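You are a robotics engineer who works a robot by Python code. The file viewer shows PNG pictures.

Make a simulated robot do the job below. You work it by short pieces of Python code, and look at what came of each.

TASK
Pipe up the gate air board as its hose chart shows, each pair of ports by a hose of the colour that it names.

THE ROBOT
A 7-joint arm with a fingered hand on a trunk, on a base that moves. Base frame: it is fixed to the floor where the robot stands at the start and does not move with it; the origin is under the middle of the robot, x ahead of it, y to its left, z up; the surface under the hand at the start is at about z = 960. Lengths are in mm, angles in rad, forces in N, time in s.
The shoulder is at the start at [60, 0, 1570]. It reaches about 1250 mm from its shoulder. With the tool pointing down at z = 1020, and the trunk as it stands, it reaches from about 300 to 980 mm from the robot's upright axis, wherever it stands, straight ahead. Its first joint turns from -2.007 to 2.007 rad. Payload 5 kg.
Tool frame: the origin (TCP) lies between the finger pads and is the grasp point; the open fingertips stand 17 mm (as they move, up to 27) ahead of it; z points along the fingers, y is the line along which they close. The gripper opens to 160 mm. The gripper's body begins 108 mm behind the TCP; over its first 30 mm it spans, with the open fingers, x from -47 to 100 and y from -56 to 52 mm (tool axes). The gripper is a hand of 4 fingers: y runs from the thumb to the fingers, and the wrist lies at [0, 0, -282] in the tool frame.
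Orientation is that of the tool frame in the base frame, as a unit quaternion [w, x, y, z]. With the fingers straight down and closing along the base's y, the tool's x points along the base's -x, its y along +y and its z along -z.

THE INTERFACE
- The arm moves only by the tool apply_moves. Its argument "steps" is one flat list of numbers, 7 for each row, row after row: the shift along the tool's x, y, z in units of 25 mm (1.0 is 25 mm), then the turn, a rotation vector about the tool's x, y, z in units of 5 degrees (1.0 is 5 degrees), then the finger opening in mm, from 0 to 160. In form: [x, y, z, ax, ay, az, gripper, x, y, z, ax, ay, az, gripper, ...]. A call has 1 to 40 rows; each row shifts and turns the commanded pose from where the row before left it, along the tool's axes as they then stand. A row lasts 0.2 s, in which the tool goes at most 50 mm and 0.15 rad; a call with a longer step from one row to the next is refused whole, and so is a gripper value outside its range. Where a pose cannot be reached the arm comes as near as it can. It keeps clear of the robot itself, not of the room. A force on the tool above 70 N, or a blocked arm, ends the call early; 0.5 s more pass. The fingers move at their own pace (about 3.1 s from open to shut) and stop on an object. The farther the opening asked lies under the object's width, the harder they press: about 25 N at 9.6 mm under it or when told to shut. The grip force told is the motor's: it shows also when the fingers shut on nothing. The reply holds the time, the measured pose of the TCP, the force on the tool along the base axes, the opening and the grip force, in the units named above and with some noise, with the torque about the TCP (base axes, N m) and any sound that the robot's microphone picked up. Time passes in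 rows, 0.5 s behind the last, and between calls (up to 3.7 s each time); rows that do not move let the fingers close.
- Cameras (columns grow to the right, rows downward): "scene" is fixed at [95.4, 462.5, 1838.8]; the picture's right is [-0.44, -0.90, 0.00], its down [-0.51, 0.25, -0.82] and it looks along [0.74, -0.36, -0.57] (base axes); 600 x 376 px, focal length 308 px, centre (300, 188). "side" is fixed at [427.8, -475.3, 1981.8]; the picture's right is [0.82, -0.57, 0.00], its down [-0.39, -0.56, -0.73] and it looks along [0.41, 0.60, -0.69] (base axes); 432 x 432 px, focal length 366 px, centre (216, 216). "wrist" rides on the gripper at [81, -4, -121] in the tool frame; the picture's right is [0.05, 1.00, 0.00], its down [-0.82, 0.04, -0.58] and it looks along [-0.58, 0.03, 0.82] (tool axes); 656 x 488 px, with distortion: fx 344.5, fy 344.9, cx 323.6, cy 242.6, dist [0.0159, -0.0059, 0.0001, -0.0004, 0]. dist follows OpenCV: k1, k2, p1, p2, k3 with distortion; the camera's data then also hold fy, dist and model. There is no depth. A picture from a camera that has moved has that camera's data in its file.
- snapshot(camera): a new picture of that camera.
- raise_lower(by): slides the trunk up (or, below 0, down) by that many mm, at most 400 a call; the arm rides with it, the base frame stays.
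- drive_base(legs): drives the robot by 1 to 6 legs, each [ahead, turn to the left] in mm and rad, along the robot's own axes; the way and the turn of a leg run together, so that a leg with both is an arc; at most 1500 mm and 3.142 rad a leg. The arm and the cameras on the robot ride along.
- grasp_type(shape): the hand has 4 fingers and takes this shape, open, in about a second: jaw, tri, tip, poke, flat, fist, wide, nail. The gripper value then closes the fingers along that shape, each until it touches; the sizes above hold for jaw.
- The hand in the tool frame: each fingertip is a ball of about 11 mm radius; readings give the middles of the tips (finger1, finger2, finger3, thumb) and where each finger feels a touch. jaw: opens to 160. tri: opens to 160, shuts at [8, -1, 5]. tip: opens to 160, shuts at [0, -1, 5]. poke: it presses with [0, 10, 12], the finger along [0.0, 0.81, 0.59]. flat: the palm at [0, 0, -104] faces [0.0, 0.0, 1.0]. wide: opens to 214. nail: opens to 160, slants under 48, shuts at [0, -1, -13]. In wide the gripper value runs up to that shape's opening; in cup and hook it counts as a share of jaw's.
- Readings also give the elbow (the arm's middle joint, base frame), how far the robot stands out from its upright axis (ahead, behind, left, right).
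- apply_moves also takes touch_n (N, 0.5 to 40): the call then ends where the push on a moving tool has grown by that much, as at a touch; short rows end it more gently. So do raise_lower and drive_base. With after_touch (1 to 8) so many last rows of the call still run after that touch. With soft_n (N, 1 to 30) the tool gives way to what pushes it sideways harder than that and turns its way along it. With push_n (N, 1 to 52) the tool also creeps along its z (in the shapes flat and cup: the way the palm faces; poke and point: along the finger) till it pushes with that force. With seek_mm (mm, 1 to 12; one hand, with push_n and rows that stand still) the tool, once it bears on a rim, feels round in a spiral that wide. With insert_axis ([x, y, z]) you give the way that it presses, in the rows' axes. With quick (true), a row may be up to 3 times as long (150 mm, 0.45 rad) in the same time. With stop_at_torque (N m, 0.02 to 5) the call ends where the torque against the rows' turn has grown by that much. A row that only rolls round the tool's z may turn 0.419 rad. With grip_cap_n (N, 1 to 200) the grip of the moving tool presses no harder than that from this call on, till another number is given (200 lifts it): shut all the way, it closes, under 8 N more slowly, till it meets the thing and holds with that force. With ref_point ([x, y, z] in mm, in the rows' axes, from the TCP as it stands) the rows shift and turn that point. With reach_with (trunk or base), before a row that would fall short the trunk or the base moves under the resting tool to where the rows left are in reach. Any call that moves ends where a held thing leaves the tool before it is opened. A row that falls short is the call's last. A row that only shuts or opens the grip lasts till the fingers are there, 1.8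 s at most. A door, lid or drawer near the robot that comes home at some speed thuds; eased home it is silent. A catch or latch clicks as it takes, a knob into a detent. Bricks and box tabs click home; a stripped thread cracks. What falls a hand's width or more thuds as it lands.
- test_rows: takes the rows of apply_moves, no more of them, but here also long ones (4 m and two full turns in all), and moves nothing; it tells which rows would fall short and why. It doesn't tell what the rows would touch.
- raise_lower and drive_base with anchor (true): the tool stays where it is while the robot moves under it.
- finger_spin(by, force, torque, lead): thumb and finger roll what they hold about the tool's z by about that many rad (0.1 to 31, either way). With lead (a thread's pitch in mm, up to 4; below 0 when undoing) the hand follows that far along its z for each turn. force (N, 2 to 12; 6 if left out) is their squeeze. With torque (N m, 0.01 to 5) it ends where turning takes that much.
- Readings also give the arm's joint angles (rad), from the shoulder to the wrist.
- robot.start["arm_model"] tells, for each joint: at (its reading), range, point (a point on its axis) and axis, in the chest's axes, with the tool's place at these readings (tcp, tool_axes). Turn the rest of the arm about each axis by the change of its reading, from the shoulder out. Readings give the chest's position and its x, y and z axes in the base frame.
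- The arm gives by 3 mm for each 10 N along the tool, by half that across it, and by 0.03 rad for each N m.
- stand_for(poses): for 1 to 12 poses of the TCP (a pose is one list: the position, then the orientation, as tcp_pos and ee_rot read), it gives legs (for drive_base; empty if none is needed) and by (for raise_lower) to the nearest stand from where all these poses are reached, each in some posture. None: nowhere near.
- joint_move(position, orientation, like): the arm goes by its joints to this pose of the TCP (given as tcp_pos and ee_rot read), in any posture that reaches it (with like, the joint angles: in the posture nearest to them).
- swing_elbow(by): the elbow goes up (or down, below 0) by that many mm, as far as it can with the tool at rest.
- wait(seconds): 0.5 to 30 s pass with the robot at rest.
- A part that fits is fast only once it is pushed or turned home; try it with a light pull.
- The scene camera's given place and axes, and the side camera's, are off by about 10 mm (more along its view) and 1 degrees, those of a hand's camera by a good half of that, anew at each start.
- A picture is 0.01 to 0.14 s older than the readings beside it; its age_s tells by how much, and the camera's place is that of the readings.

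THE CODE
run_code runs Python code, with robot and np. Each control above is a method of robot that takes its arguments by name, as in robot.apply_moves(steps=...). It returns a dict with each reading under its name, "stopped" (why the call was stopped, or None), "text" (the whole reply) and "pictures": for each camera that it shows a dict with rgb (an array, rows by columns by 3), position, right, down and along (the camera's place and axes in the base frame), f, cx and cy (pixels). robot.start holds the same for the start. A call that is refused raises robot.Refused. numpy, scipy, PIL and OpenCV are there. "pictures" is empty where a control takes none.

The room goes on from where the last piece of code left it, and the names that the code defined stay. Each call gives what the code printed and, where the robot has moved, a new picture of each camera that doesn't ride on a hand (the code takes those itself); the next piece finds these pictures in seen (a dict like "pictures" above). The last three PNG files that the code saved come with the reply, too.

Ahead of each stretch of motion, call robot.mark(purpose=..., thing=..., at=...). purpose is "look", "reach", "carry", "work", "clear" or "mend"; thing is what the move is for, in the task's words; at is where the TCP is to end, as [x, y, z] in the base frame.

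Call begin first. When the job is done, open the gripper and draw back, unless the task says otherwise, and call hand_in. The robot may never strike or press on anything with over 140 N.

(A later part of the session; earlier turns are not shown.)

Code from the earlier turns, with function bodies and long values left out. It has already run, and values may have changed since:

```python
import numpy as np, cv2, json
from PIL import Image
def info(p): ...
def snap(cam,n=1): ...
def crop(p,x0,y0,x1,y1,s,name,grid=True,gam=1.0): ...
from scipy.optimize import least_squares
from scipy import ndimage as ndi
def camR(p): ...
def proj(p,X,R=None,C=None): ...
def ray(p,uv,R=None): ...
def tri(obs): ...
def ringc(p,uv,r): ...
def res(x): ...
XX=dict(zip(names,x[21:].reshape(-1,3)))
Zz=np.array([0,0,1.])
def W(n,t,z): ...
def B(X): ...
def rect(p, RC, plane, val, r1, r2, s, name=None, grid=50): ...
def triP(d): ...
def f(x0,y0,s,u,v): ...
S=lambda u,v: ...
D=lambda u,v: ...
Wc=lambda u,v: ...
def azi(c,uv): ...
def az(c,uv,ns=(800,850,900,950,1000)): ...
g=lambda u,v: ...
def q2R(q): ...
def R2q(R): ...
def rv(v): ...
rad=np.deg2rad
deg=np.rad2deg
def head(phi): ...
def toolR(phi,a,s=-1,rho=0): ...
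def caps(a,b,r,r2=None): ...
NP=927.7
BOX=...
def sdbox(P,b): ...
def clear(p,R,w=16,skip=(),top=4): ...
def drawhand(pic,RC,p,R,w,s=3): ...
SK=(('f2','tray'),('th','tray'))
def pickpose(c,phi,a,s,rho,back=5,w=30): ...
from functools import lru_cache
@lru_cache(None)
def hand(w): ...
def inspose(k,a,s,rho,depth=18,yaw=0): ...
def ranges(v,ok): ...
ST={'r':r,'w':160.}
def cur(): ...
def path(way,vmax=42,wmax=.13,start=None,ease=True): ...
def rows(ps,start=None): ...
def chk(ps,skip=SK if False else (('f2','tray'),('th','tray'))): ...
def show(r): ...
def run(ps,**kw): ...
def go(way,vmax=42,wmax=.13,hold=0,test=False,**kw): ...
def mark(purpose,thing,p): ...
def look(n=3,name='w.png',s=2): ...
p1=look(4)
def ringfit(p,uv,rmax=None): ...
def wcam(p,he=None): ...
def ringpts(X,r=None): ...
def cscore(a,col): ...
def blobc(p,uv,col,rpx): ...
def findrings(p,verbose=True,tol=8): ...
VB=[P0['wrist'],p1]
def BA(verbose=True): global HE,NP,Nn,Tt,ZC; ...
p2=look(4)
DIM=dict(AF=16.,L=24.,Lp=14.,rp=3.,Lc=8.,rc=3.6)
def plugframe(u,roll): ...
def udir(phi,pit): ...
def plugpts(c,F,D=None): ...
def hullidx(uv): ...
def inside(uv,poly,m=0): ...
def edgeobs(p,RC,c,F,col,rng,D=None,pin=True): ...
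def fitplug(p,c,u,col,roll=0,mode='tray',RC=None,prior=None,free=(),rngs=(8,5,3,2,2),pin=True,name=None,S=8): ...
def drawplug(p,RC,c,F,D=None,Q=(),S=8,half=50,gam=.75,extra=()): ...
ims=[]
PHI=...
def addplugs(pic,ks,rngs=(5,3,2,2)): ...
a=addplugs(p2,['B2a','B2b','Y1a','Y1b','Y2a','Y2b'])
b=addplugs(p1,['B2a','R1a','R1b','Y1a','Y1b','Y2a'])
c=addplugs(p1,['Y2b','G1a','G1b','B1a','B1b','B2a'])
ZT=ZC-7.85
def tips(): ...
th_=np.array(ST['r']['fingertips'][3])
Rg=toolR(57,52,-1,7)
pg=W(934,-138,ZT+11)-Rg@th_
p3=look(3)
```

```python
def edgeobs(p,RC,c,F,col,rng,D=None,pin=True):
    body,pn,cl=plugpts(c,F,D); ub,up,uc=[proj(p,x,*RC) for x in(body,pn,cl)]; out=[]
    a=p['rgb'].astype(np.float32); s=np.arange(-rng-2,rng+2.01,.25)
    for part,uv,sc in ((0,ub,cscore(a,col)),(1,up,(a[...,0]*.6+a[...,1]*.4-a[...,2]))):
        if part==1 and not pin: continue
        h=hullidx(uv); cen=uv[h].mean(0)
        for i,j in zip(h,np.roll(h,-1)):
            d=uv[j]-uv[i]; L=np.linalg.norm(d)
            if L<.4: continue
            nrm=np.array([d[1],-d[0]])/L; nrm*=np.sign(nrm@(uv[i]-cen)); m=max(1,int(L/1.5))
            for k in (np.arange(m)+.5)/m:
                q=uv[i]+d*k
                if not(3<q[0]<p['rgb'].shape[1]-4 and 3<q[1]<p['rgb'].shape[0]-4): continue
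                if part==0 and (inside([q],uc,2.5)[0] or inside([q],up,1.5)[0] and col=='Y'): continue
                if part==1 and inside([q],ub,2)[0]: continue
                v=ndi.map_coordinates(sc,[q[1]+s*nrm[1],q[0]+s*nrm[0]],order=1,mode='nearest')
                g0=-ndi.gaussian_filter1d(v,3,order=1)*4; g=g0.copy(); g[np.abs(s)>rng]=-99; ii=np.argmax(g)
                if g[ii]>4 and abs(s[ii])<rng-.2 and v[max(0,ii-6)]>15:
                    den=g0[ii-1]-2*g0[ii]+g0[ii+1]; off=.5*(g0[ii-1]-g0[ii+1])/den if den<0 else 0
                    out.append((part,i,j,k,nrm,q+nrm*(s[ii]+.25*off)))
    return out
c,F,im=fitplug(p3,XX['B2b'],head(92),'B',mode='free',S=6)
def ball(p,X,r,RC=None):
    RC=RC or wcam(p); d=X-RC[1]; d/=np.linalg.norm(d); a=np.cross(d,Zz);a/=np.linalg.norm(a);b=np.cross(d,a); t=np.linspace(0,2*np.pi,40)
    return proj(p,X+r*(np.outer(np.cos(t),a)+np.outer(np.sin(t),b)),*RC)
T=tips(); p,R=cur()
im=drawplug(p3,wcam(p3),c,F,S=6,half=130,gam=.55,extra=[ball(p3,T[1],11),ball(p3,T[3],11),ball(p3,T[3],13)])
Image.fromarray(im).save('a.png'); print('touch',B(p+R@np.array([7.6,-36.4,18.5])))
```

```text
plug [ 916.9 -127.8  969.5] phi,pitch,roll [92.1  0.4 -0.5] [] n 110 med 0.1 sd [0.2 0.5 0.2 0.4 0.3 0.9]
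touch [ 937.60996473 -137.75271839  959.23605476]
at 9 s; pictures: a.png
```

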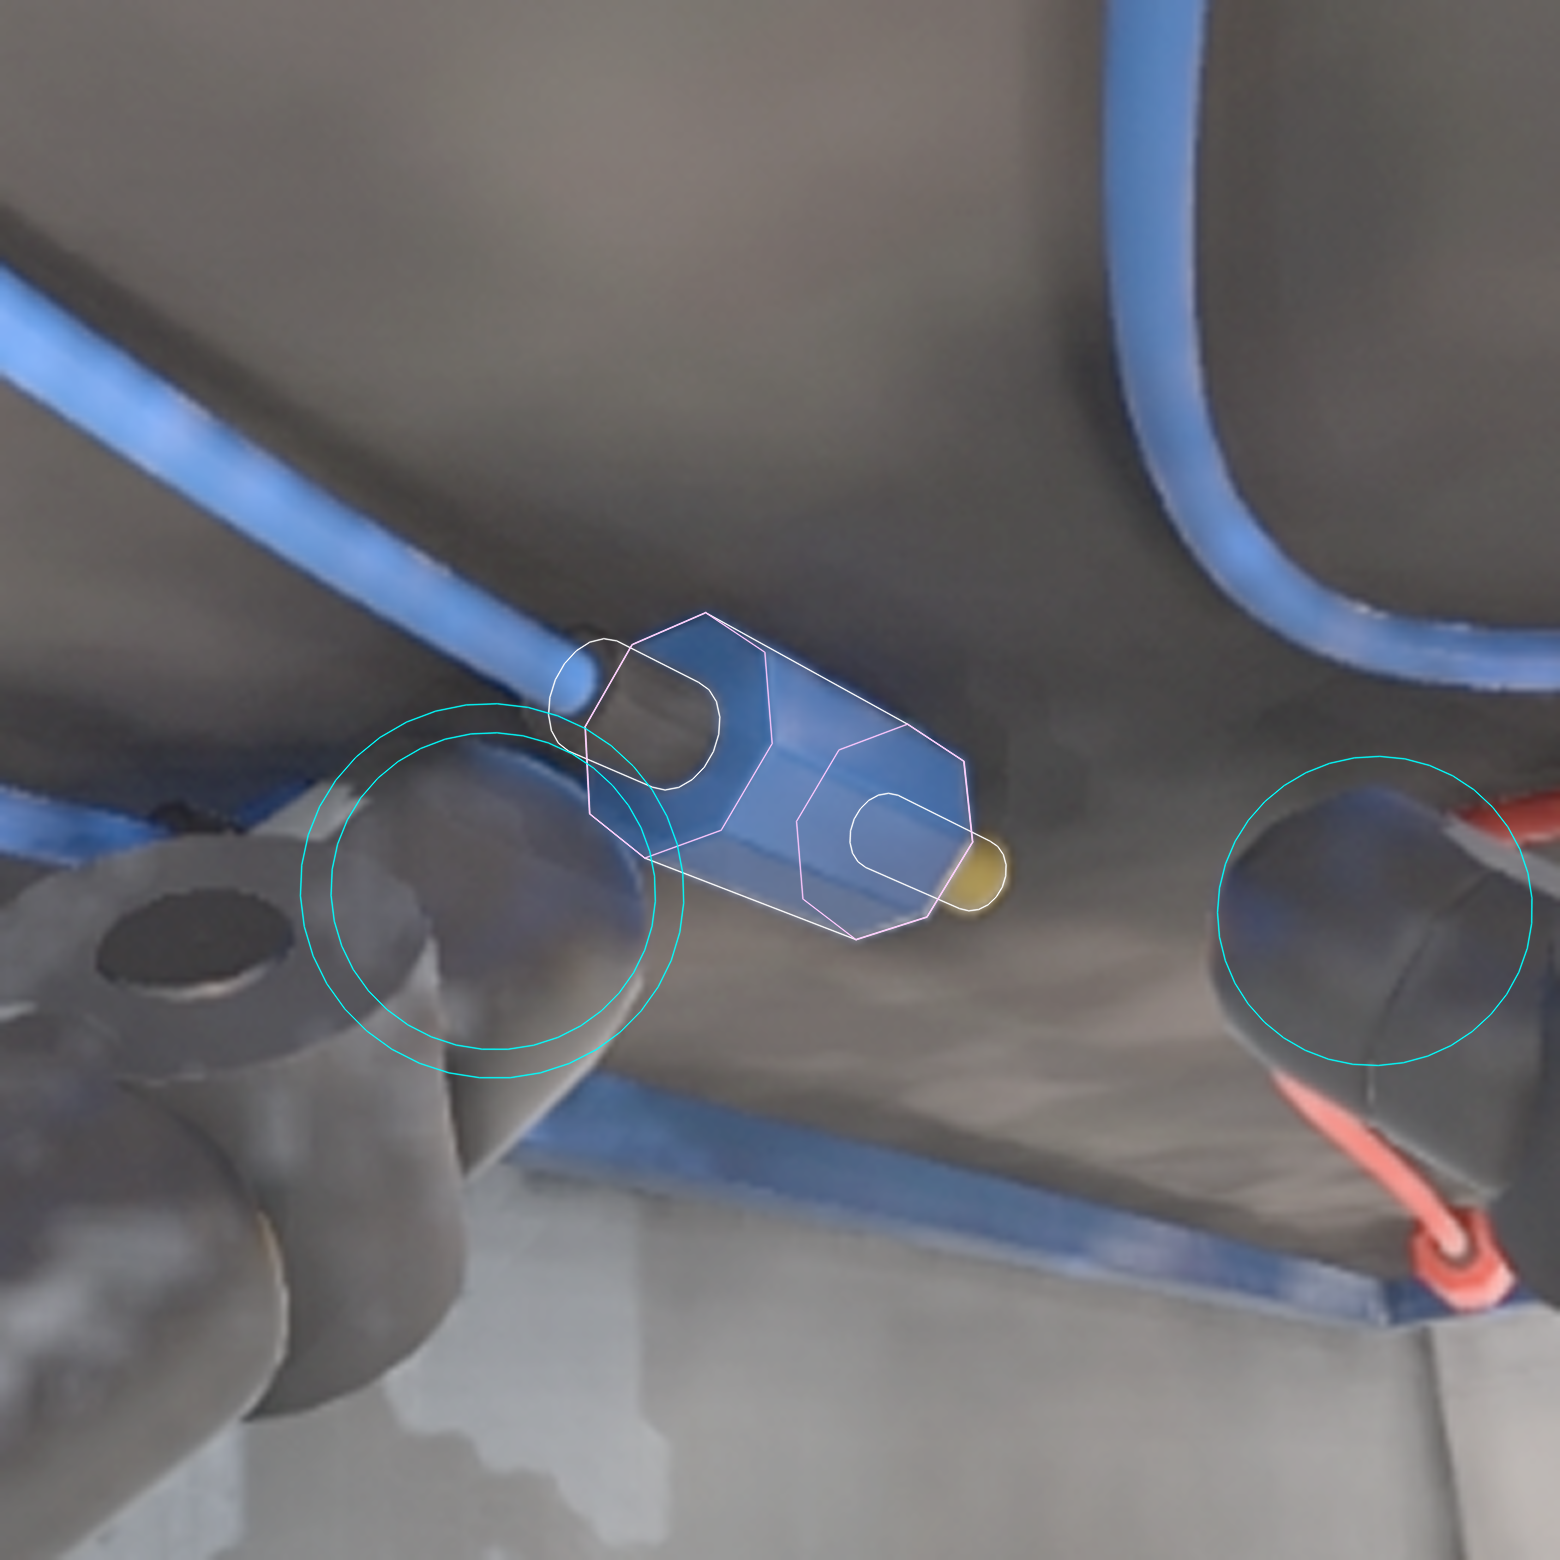

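```python
ZT=960.; ZC=968.
p,R=cur(); th_=np.array(ST['r']['fingertips'][3]); piv=p+R@th_
R2=toolR(56,55,-1,2.5); pn=piv-R2@th_+Zz*0.0
print(clear(pn,R2,38,SK,3))
ps_=path([(pn,R2,40)],vmax=5,wmax=.04)
ps_+=[(pn,R2,w) for w in (30,20,5)]+[(pn,R2,5)]*2
run(ps_,grip_cap_n=10)
print(B(tips()).round(1))
p4=look(3)
```

```text
[(1.5, 'f1', 'tray'), (23.5, 'body', 'DROP'), (32.0, 'body', 'MAIN')]
t 12.1 stop None ntz [ 905.6 -123.2  982.6] F [-0.6  0.5  4.9] M [0.02, 0.2, -0.03] w 13.7 gf 5.0 q [0.496, 1.719, 0.929, 1.009, -0.579, 0.641, -2.822]
    mean force: [-0.73, 0.13, 1.79] | fingertips: [[29.2, 103.6, -0.1], [-0.1, 12.4, 4.3], [-29.8, 98.2, 3.2], [-0.2, -15.6, 2.1]] | touch: [-, [4.8, 5.0, 8.0], -, [6.5, -7.6, 7.5]] | joints allow a turn about the tool's z of: [6.283, -0.349]
[[ 805.9  -84.2  971.3]
 [ 896.7 -114.   979.8]
 [ 840.1  -46.5 1002. ]
 [ 919.2 -130.8  980.2]]
at 12 s; pictures: scene, side, w.png
```

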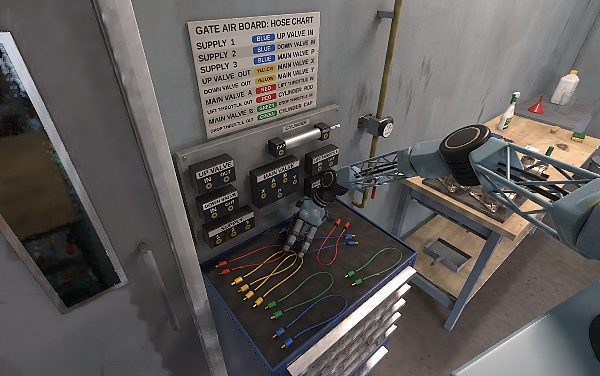

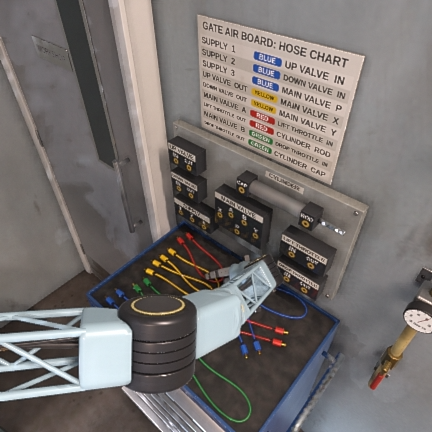

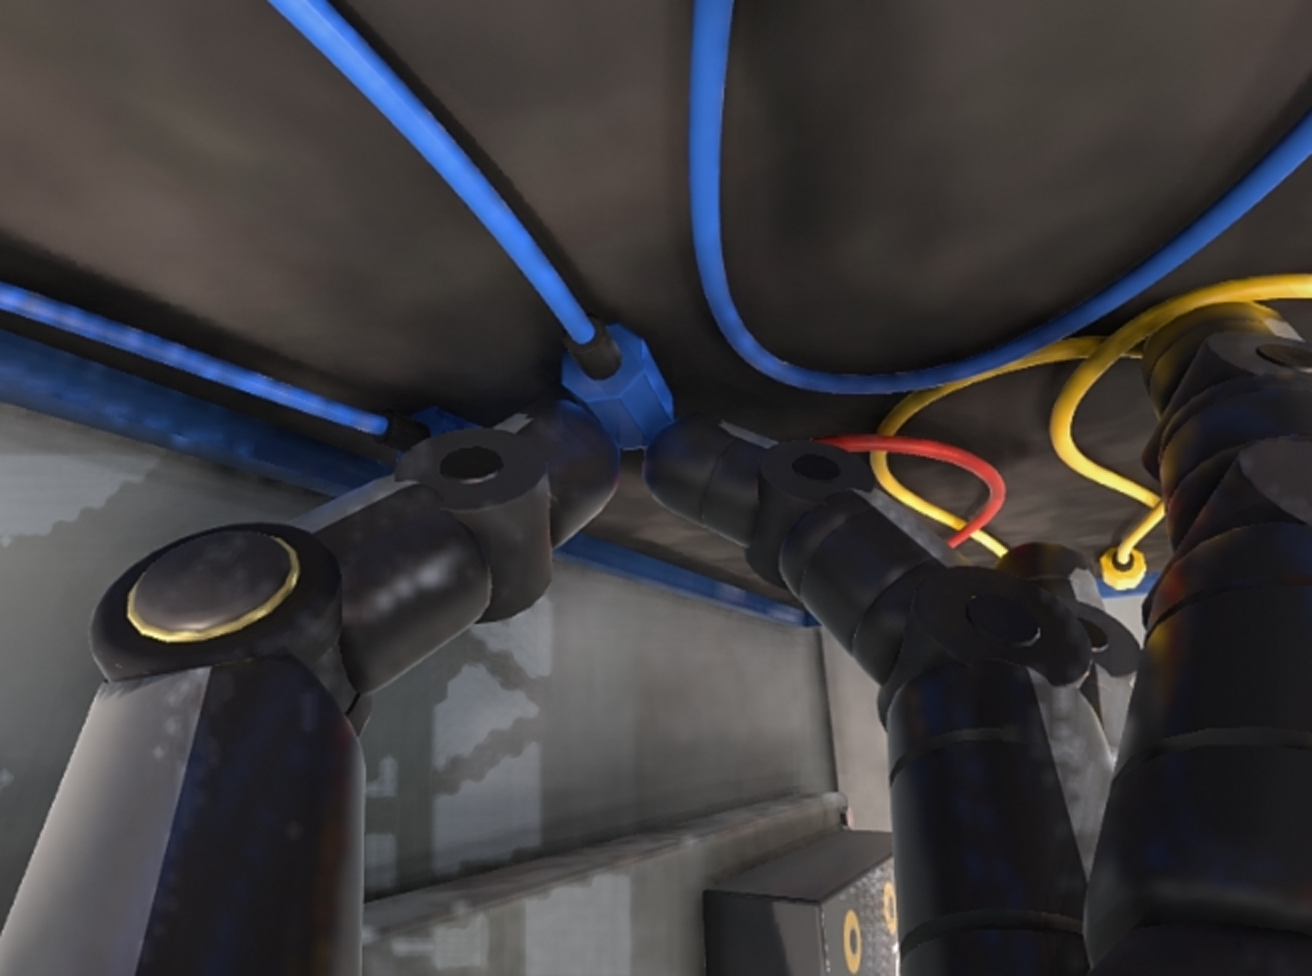

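```python
c,F,im=fitplug(p4,W(911,-124,969.5),head(68),'B',mode='free',S=6,pin=False)
T=tips(); p,R=cur()
im=drawplug(p4,wcam(p4),c,F,S=6,half=130,gam=.55,extra=[ball(p4,T[1],11),ball(p4,T[3],11)])
Image.fromarray(im).save('a.png')
print(B(p+R@np.array([4.8,5,8.])),B(p+R@np.array([6.5,-7.6,7.5])))
print(robot.snapshot(camera='side')['text'])
```

```text
plug [ 907.  -131.5  968.4] phi,pitch,roll [72.6  1.  11.2] [] n 78 med 0.42 sd [0.4 1.1 0.6 0.5 1.2 1.6]
[ 901.43535584 -119.56494663  973.55916962] [ 910.85299667 -128.03611667  972.35612374]
taken
at 12 s; pictures: a.png
```

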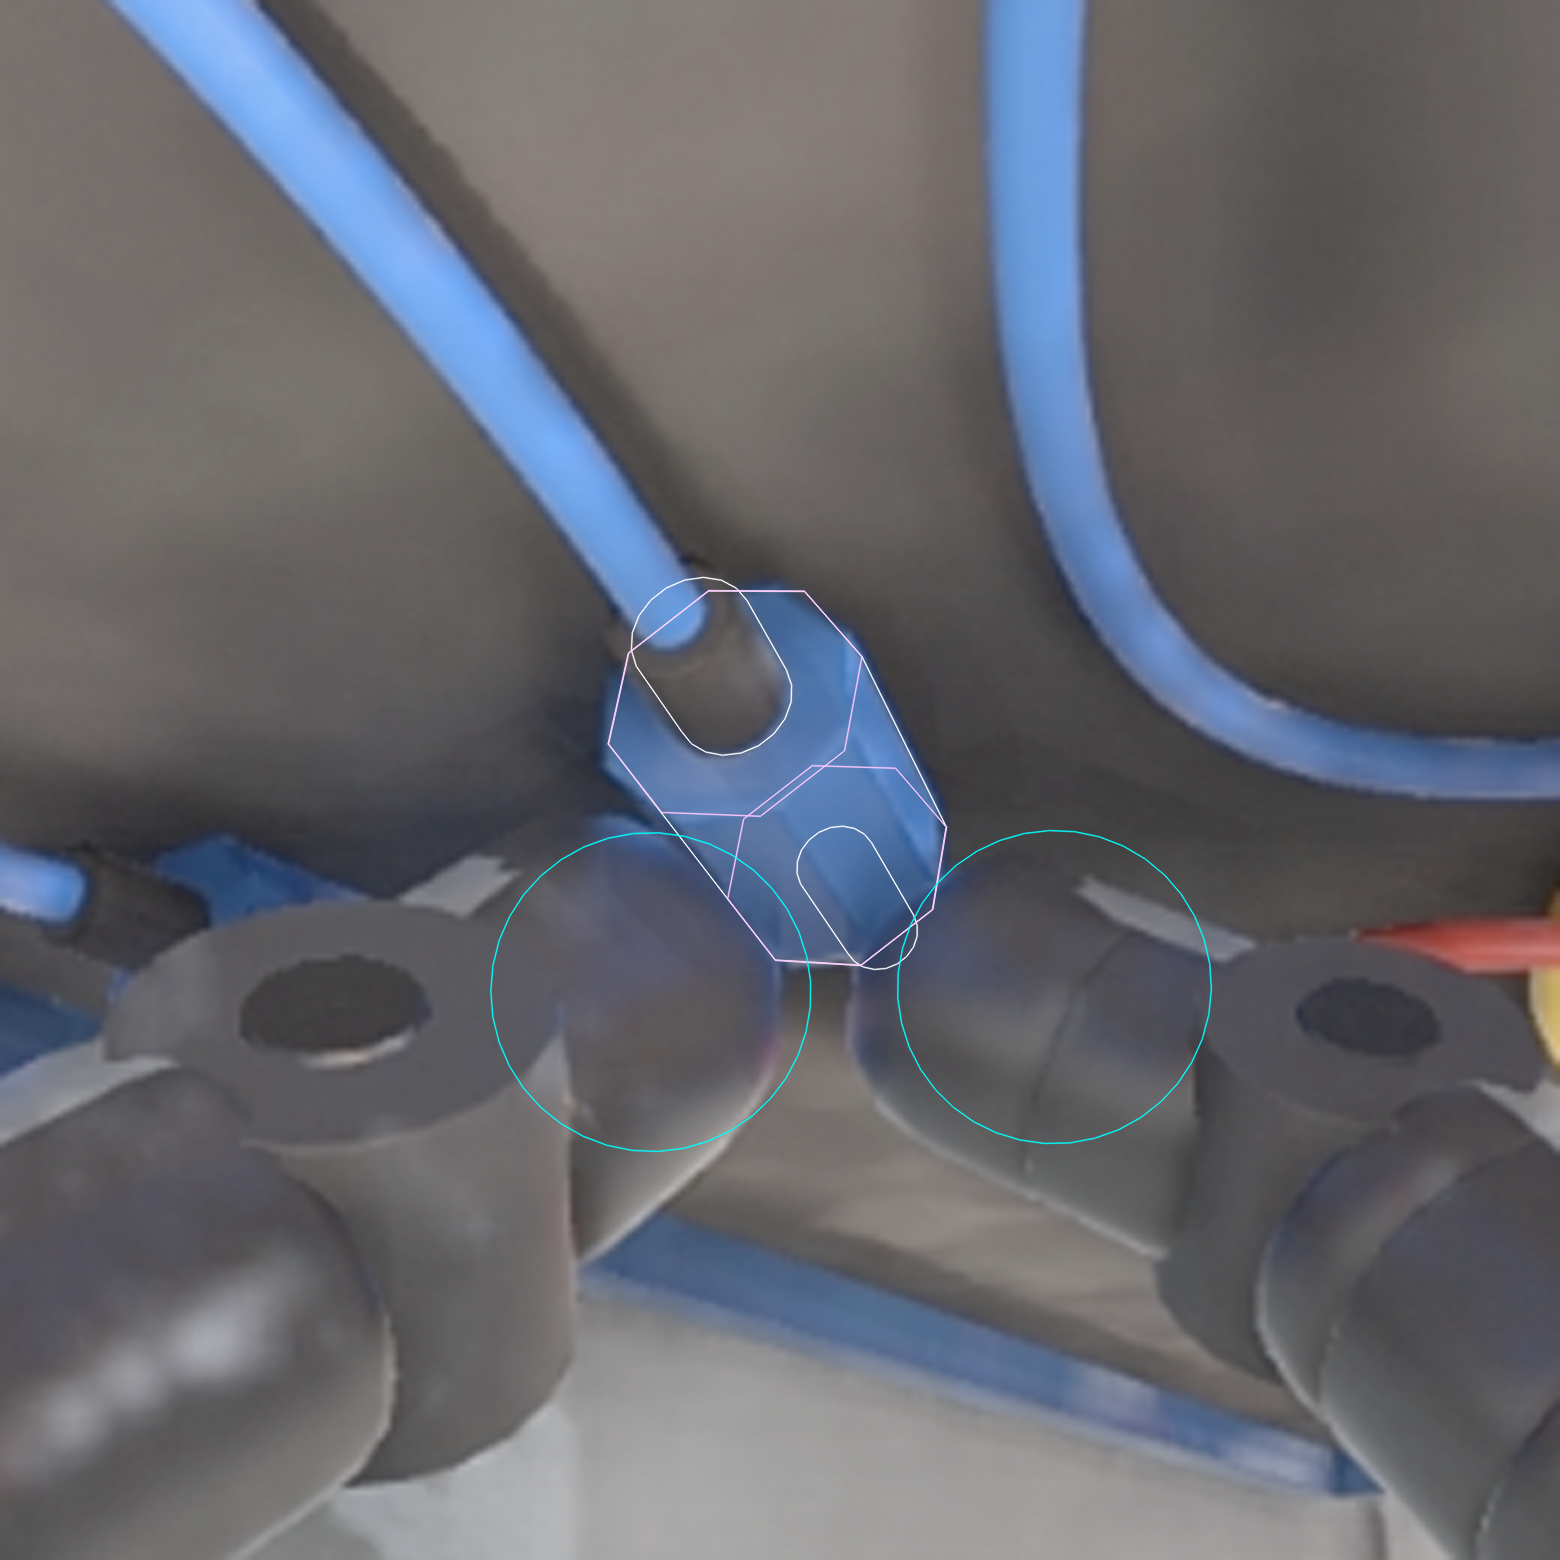

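```python
G=np.array([0,-1.5,4.])
p,R=cur(); piv=p+R@G
R3=toolR(34,56,-1,2.5)
mark('carry','blue hose plug',piv+W(-6,6,0)-R3@G)
go([(piv+W(-1,1,8)-R@G,R,5),(piv+W(-6,6,8)-R3@G,R3,5),(piv+W(-6,6,-1)-R3@G,R3,5)],vmax=6,wmax=.09)
print(B(tips()).round(1))
p5=look(3)
```

```text
t 13.5 stop stopped in row 5: the held thing left the tool; the commanded pose is now the measured one ntz [ 905.4 -121.6  988.3] F [ 0.2 -0.3  0.2] M [0.02, 0.03, 0.0] w 5.3 gf 9.7 q [0.508, 1.679, 0.89, 1.094, -0.583, 0.539, -2.723]
    fingertips: [[30.3, 115.6, -7.3], [0.0, 7.4, 3.9], [-30.2, 115.1, -7.6], [0.4, -12.5, 1.8]] | joints allow a turn about the tool's z of: [6.283, -0.349] | stopped in row 5: the held thing left the tool; the commanded pose is now the measured one
[[ 797.   -71.1  982.4]
 [ 900.9 -115.1  985.5]
 [ 829.8  -34.  1017.2]
 [ 915.5 -128.8  986. ]]
at 13 s; pictures: scene, side, w.png
```

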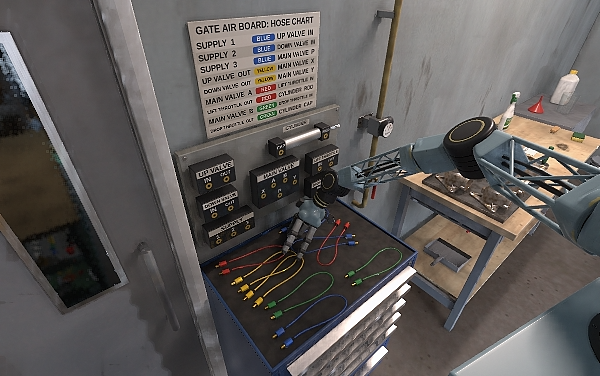

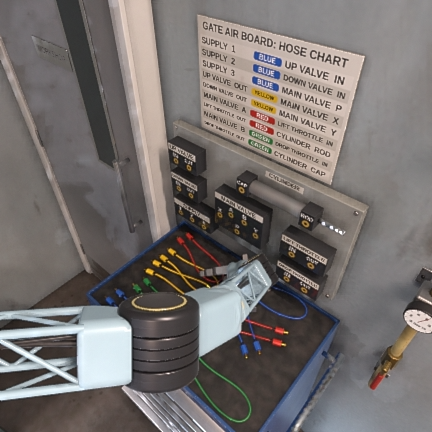

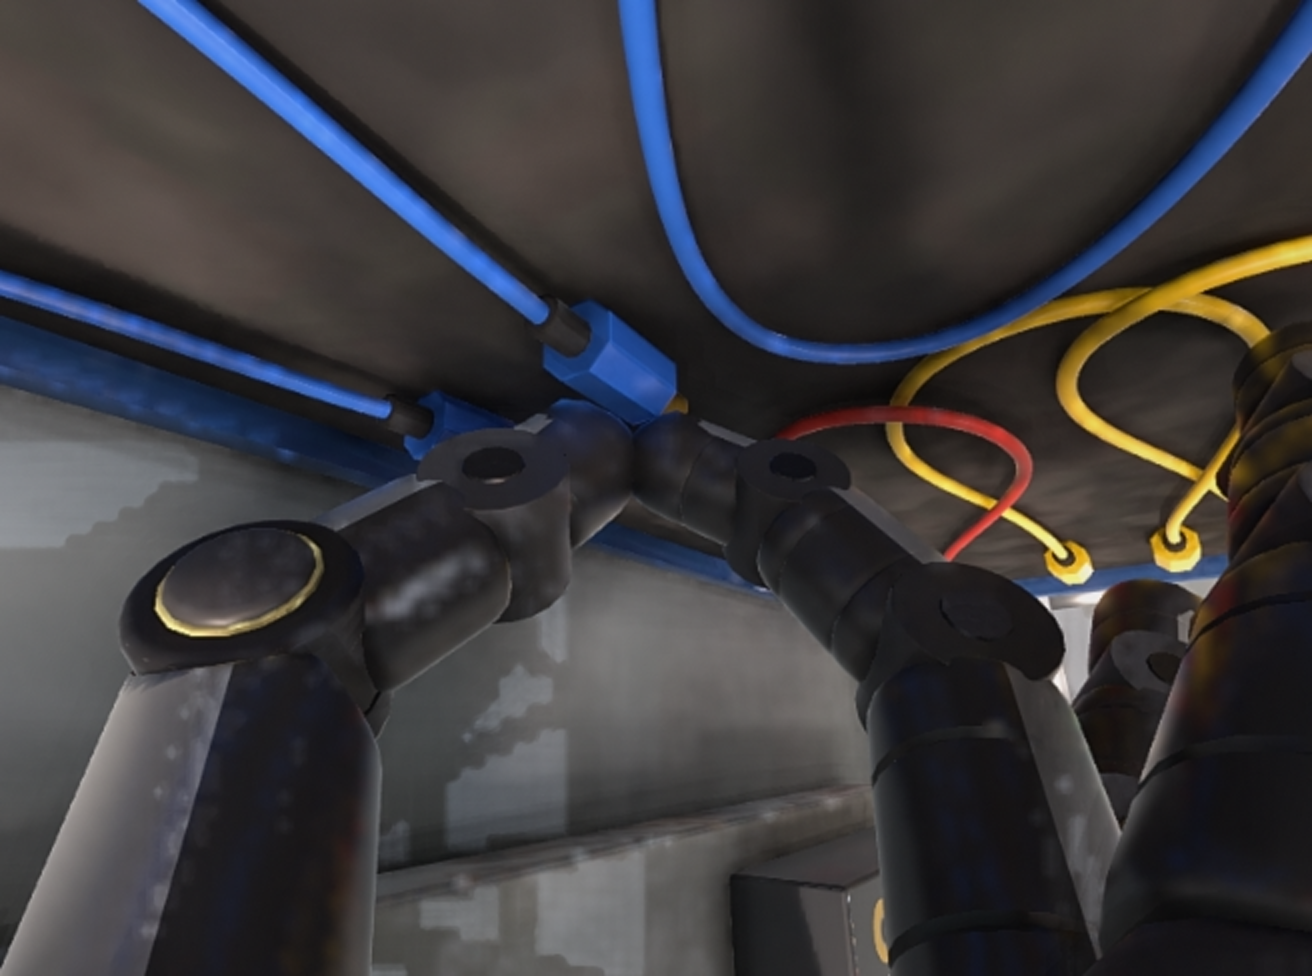

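```python
def toolpt(pic,uv,axis,val):
    p,R=pic['tcp']; Rc,C=wcam(pic); d=R.T@ray(pic,uv,Rc); C=R.T@(C-p); return C+d*(val-C[axis])/d[axis]
for nm,pic,uvs in (('p3',p3,[(391,461),(903,472),(122,600),(1080,640)]),('p4',p4,[(471,465),(816,467),(213,580),(1004,618)]),('p5',p5,[(493,465),(791,466),(237,579),(978,610)])):
    print(nm,[toolpt(pic,np.array(uv)/2-.25,0,13).round(0).tolist() for uv in uvs])
p,R=cur(); pb=W(850,-140,1030); Rb=toolR(52,56,-1,3)
print(clear(pb,Rb,160,SK))
mark('mend','blue hose plug',pb)
go([(p+W(-10,-3,18),R,25),(pb,Rb,60)],vmax=25)
r=robot.grasp_type(shape='nail'); ST['r']=r; ST['w']=160; show(r)
p6=look(2)
```

```text
p3 [[13.0, -43.0, -23.0], [13.0, 44.0, -20.0], [13.0, -67.0, -56.0], [13.0, 55.0, -58.0]]
p4 [[13.0, -31.0, -21.0], [13.0, 28.0, -18.0], [13.0, -59.0, -50.0], [13.0, 46.0, -53.0]]
p5 [[13.0, -26.0, -19.0], [13.0, 26.0, -16.0], [13.0, -55.0, -49.0], [13.0, 46.0, -50.0]]
[(36.0, 'th', 'DROP'), (44.6, 'th', 'board'), (52.6, 'f1', 'tray'), (56.4, 'body', 'MAIN')]
t 15.0 stop None ntz [ 850.  -139.6 1029.7] F [0.  0.6 0.7] M [-0.01, 0.0, -0.01] w 36.0 gf 0.1 q [0.611, 1.555, 0.846, 1.328, -0.599, 0.482, -2.676]
    fingertips: [[29.9, 124.1, -15.0], [-0.3, 29.7, 6.7], [-30.4, 125.1, -15.3], [0.5, -31.4, 4.6]] | joints allow a turn about the tool's z of: [6.283, -0.524]
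t 16.0 stop None ntz [ 850.1 -140.  1029.5] F [ 0.3  0.  -0.3] M [0.01, 0.01, -0.01] w 159.1 gf 0.0 q [0.611, 1.557, 0.846, 1.325, -0.599, 0.483, -2.677]
    fingertips: [[29.9, 124.1, -15.0], [0.5, 90.1, 6.1], [-30.4, 125.1, -15.3], [0.4, -89.8, 5.8]]
at 16 s; pictures: scene, side, w.png
```

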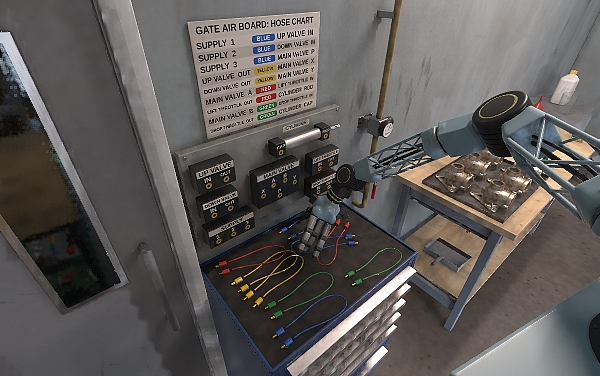

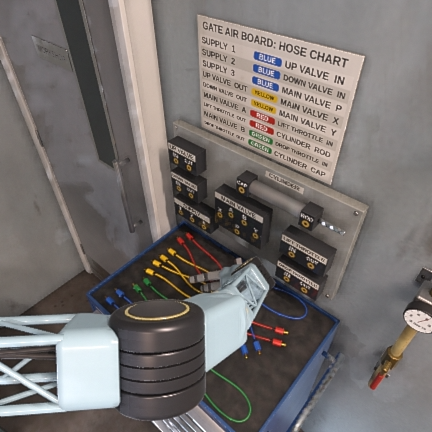

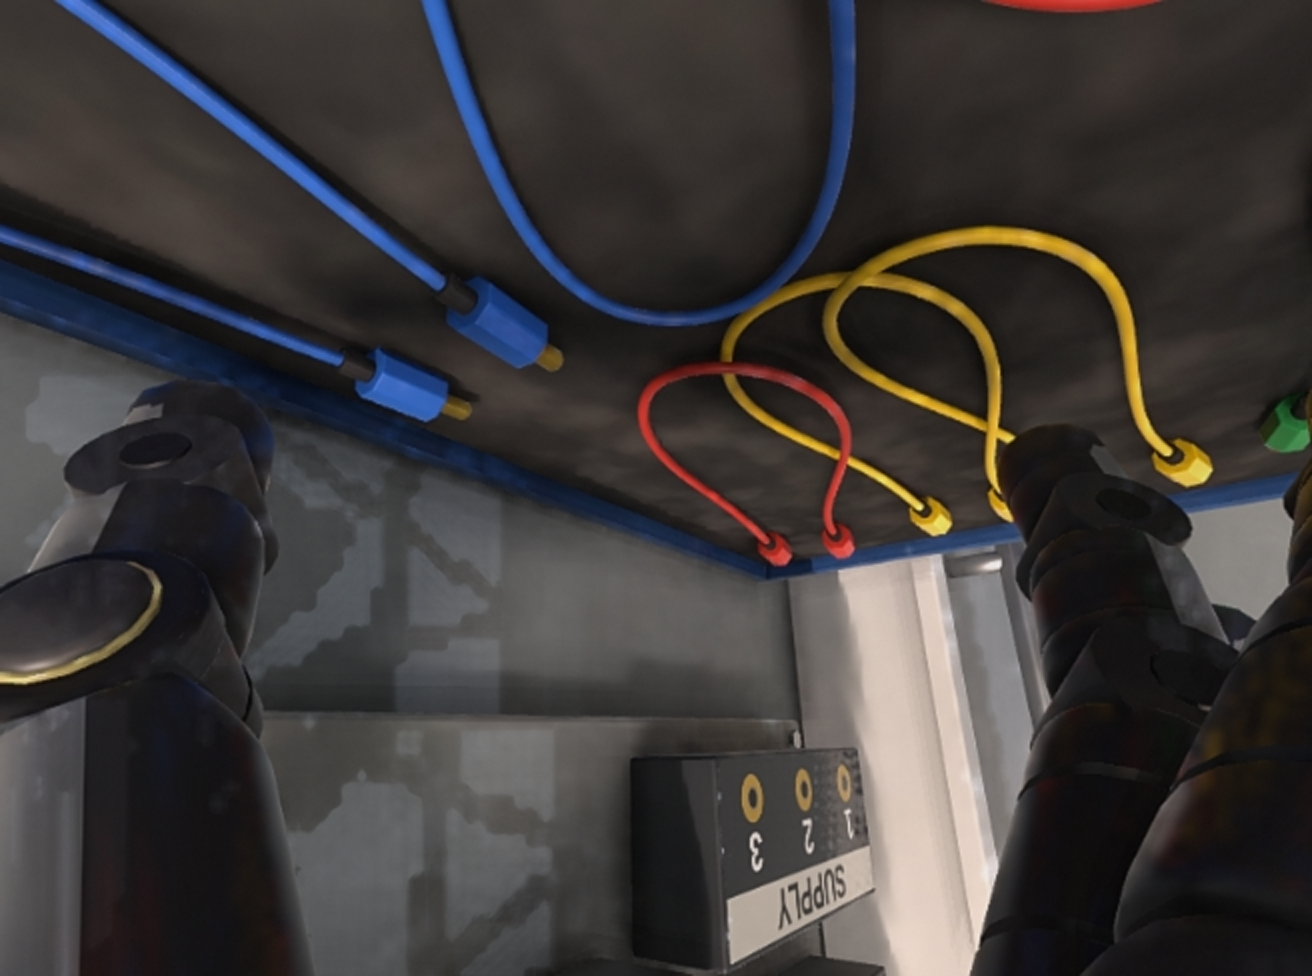

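```python
findrings(p6)
ZC=969.5
cb,Fb,im1=fitplug(p6,W(910,-128,969.5),head(85),'B',mode='free',S=5)
ca,Fa,im2=fitplug(p6,XX['B2a'],head(92),'B',mode='free',S=5)
Rg=toolR(56,56,-1,5); ph=W(895,-130,1005)
mark('reach','blue hose plug',ph)
p,R=cur()
ps_=[(p,R,28)]*3+path([(ph,Rg,28)],vmax=6)
ps_=[(a,b,28) for a,b,_ in ps_]
run(ps_); p7=look(3)
print(B(tips()).round(1))
crop(p7,150,130,520,360,4,'a.png',gam=.55)
```

```text
S1 [-0.4 -0.7] d[1.3 0.7]; S2 [-0.6 -1. ] d[0.5 0.3]; S3 [-0.6 -1. ] d[ 0.6 -0.1]; 
plug [ 905.3 -133.   968.7] phi,pitch,roll [86.2 -0.  38.9] [] n 100 med 0.11 sd [0.5 0.8 0.6 0.5 0.5 1.2]
plug [ 958.2 -126.6  968.1] phi,pitch,roll [92.  -0.6 -8.5] [] n 93 med 0.15 sd [0.9 1.  0.7 0.7 0.5 1.6]
t 21.6 stop None ntz [ 893.1 -129.4 1005.2] F [0.4 0.2 0. ] M [-0.01, -0.01, -0.01] w 30.0 gf 0.1 q [0.518, 1.676, 0.922, 1.059, -0.576, 0.675, -2.791]
    fingertips: [[29.9, 124.1, -15.0], [-0.3, 24.1, -12.2], [-30.4, 125.1, -15.3], [-0.3, -26.7, -12.7]] | joints allow a turn about the tool's z of: [6.283, -0.349]
[[ 771.7  -87.5 1011.8]
 [ 870.2 -121.9 1017.5]
 [ 801.3  -47.3 1045.7]
 [ 912.1 -150.5 1013.5]]
at 22 s; pictures: scene, side, w.png, a.png
```

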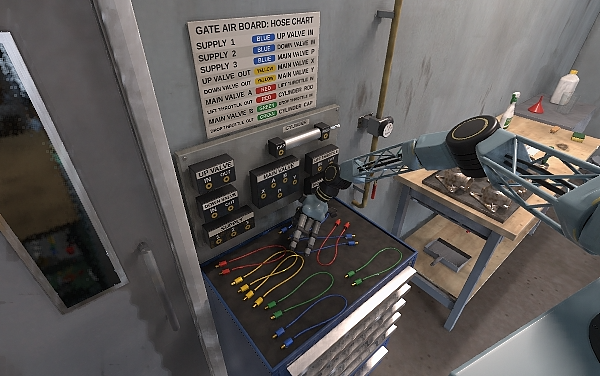

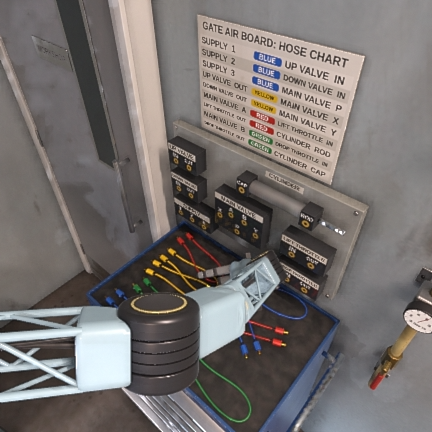

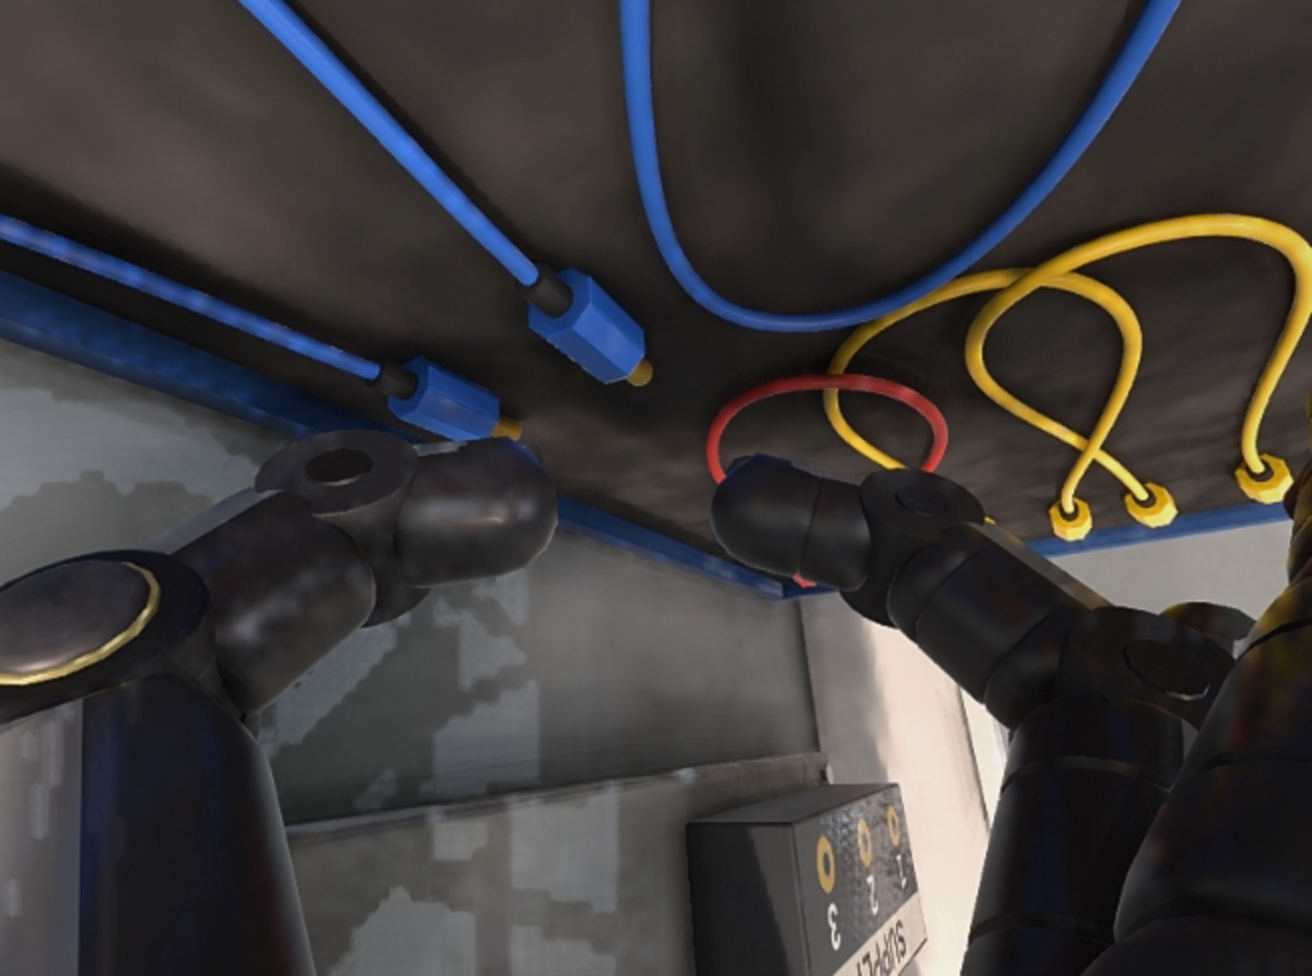

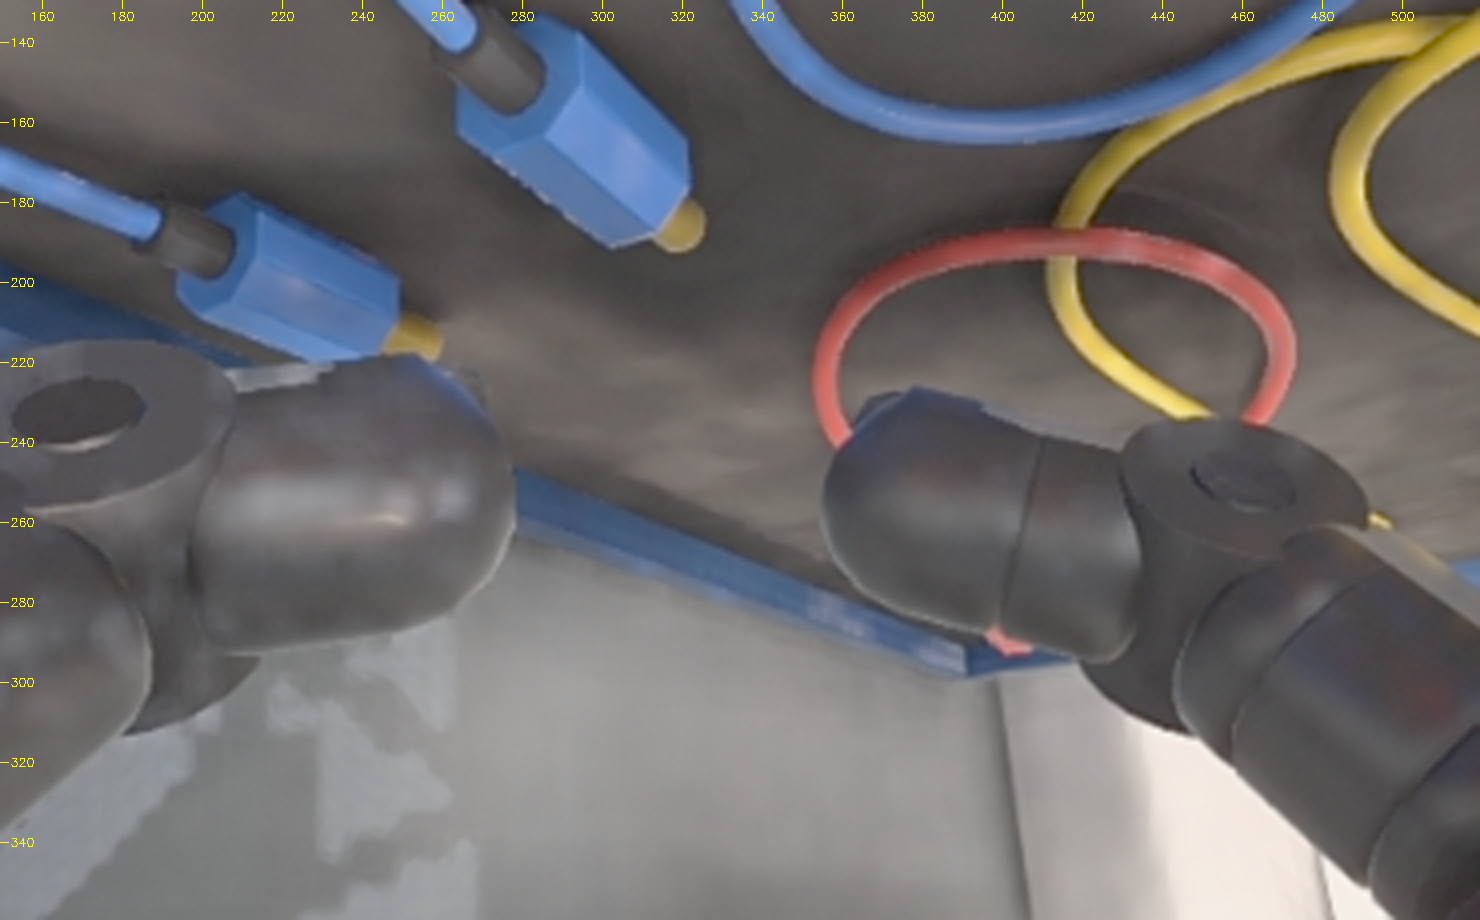

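```python
print([toolpt(p7,np.array(uv)/2-.25,0,13).round(0).tolist() for uv in [(339,465),(921,501),(40,620),(1178,665)]])
@lru_cache(None)
def hand(w):
    h=w/2+10.5; H={}
    H['f2']=caps((0,h-1,-12.3),(0,h+26,-25),11,11.5)+caps((0,h+26,-25),(0,h*.55+47,-60),12,13)+caps((0,h*.55+47,-60),(0,36,-108),13.5)+[np.array([x,h+26,-25,10.]) for x in(-5,5)]
    H['th']=caps((0,-h-1,-12.7),(0,-h-27,-24),11,11.5)+caps((0,-h-27,-24),(0,-h*.55-60,-54),12.5,14)+caps((0,-h*.55-60,-54),(0,-38,-108),15)+[np.array([x,-h-27,-24,10.]) for x in(-5,5)]
    H['nails']=[np.array([x,s*(h-7.6)-1,.6,1.]) for x in(-7.4,7.4) for s in(-1,1)]
    for nm,x in (('f1',30),('f3',-30.2)): H[nm]=caps((x,122,-12.5),(x,100,-36),11,12.5)+caps((x,100,-36),(x,36,-108),12.5,14)
    H['body']=[np.array([x,y,z,22.]) for x in(-27,0,27) for y in(-33,-12,12,33) for z in(-126,-143)]
    H['cam']=[np.array([92,-4,-136,19.])]+caps((50,0,-132),(80,0,-132),7)+caps((45,0,-168),(95,0,-160),4)
    H['wrist']=caps((0,0,-165),(0,0,-205),36)+caps((0,0,-235),(0,0,-282),48,56)
    return {k:np.array(v) for k,v in H.items()}
BOX['tray']=(541,998,-450,228,100,960.)
for k in('rimB','rimF','rimL','rimR'): BOX[k]=BOX[k][:5]+(969.,)
for k in('UP','DOWN','SUP','MAIN','CAPb','RODb','LIFT','DROP'): b=BOX[k]; BOX[k]=(NP,975,b[2]-2,b[3]-2,b[4],b[5])
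GB=np.array([0,-1.2,-12.5])
def npick(c,phi,a,s,rho,back=11.,H=11.3):
    R=toolR(phi,a,s,rho); g=np.array([c[0],c[1],968.+H])-head(phi)*back; return g-R@GB,R
cb,Fb,im1=fitplug(p7,cb,Fb[:,0],'B',mode='free',S=5,roll=0)
for phi in (75,70,65,60,55):
    for a,rho in ((45,7),(50,6),(56,5),(62,4)):
        print(phi,a,clear(*npick(cb,phi,a,-1,rho),28,(('nails','tray'),('th','tray'),('f2','tray')),3))
```

```text
[[13.0, -54.0, -22.0], [13.0, 44.0, -26.0], [13.0, -77.0, -57.0], [13.0, 66.0, -59.0]]
plug [ 905.3 -133.4  968.7] phi,pitch,roll [86.4  0.4 -0. ] [] n 110 med 0.14 sd [0.2 0.5 0.4 0.3 0.4 0.9]
75 45 [(-2.0, 'body', 'DROP'), (-0.5, 'wrist', 'DROP'), (2.3, 'f1', 'tray')]
75 50 [(-3.2, 'body', 'DROP'), (-1.9, 'wrist', 'LIFT'), (-1.7, 'wrist', 'DROP')]
75 56 [(-7.6, 'wrist', 'LIFT'), (-3.2, 'wrist', 'DROP'), (0.3, 'body', 'DROP')]
75 62 [(-11.1, 'wrist', 'LIFT'), (-4.1, 'body', 'DROP'), (-3.9, 'wrist', 'DROP')]
70 45 [(-0.8, 'body', 'DROP'), (2.3, 'f1', 'tray'), (16.5, 'wrist', 'DROP')]
70 50 [(1.7, 'body', 'DROP'), (2.0, 'f1', 'tray'), (12.8, 'wrist', 'DROP')]
70 56 [(2.3, 'f1', 'tray'), (2.8, 'body', 'DROP'), (6.3, 'wrist', 'LIFT')]
70 62 [(0.8, 'wrist', 'LIFT'), (2.4, 'body', 'DROP'), (2.8, 'f1', 'tray')]
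65 45 [(2.3, 'f1', 'tray'), (3.8, 'body', 'DROP'), (22.1, 'cam', 'tray')]
65 50 [(2.0, 'f1', 'tray'), (8.8, 'body', 'DROP'), (25.0, 'wrist', 'DROP')]
65 56 [(2.3, 'f1', 'tray'), (7.9, 'body', 'DROP'), (20.0, 'wrist', 'DROP')]
65 62 [(2.8, 'f1', 'tray'), (10.4, 'body', 'DROP'), (12.4, 'wrist', 'LIFT')]
60 45 [(2.3, 'f1', 'tray'), (10.3, 'body', 'DROP'), (22.1, 'cam', 'tray')]
60 50 [(2.0, 'f1', 'tray'), (13.2, 'body', 'DROP'), (31.4, 'th', 'wall')]
60 56 [(2.3, 'f1', 'tray'), (14.5, 'body', 'DROP'), (29.8, 'th', 'wall')]
60 62 [(2.8, 'f1', 'tray'), (17.8, 'body', 'DROP'), (23.4, 'wrist', 'LIFT')]
55 45 [(2.3, 'f1', 'tray'), (17.8, 'body', 'DROP'), (22.1, 'cam', 'tray')]
55 50 [(2.0, 'f1', 'tray'), (18.8, 'body', 'DROP'), (35.3, 'cam', 'tray')]
55 56 [(2.3, 'f1', 'tray'), (21.9, 'body', 'DROP'), (35.8, 'th', 'wall')]
55 62 [(2.8, 'f1', 'tray'), (23.1, 'body', 'DROP'), (31.0, 'f3', 'tray')]
at 22 s; pictures: none, as the robot has not moved
```

```python
pg,Rg=npick(cb,63,52,-1,7,back=10,H=11.0)
mark('reach','blue hose plug',pg)
ps_=path([(pg+Zz*14,Rg,28),(pg,Rg,28)],vmax=6,wmax=.06)
print(chk(ps_))
run(ps_,touch_n=4)
print(B(tips()).round(1)); p8=look(2,'a.png')
```

```text
[(1.2, 'nails', 'tray', 7), (4.7, 'f1', 'tray', 7), (7.1, 'body', 'DROP', 5), (23.8, 'th', 'board', 0)]
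t 23.7 stop None ntz [ 903.  -134.6  970. ] F [ 0.4 -0.2 -0.1] M [0.0, 0.0, 0.0] w 30.0 gf 0.0 q [0.468, 1.85, 1.098, 0.761, -0.623, 0.925, -3.007]
    fingertips: [[29.9, 124.1, -15.0], [-0.3, 24.1, -12.2], [-30.4, 125.1, -15.3], [-0.3, -26.7, -12.7]] | joints allow a turn about the tool's z of: [6.283, 0.0]
[[ 777.7 -107.5  978.3]
 [ 879.5 -130.7  982.6]
 [ 802.3  -66.9 1015.5]
 [ 924.3 -153.9  976.9]]
at 24 s; pictures: scene, side, a.png
```

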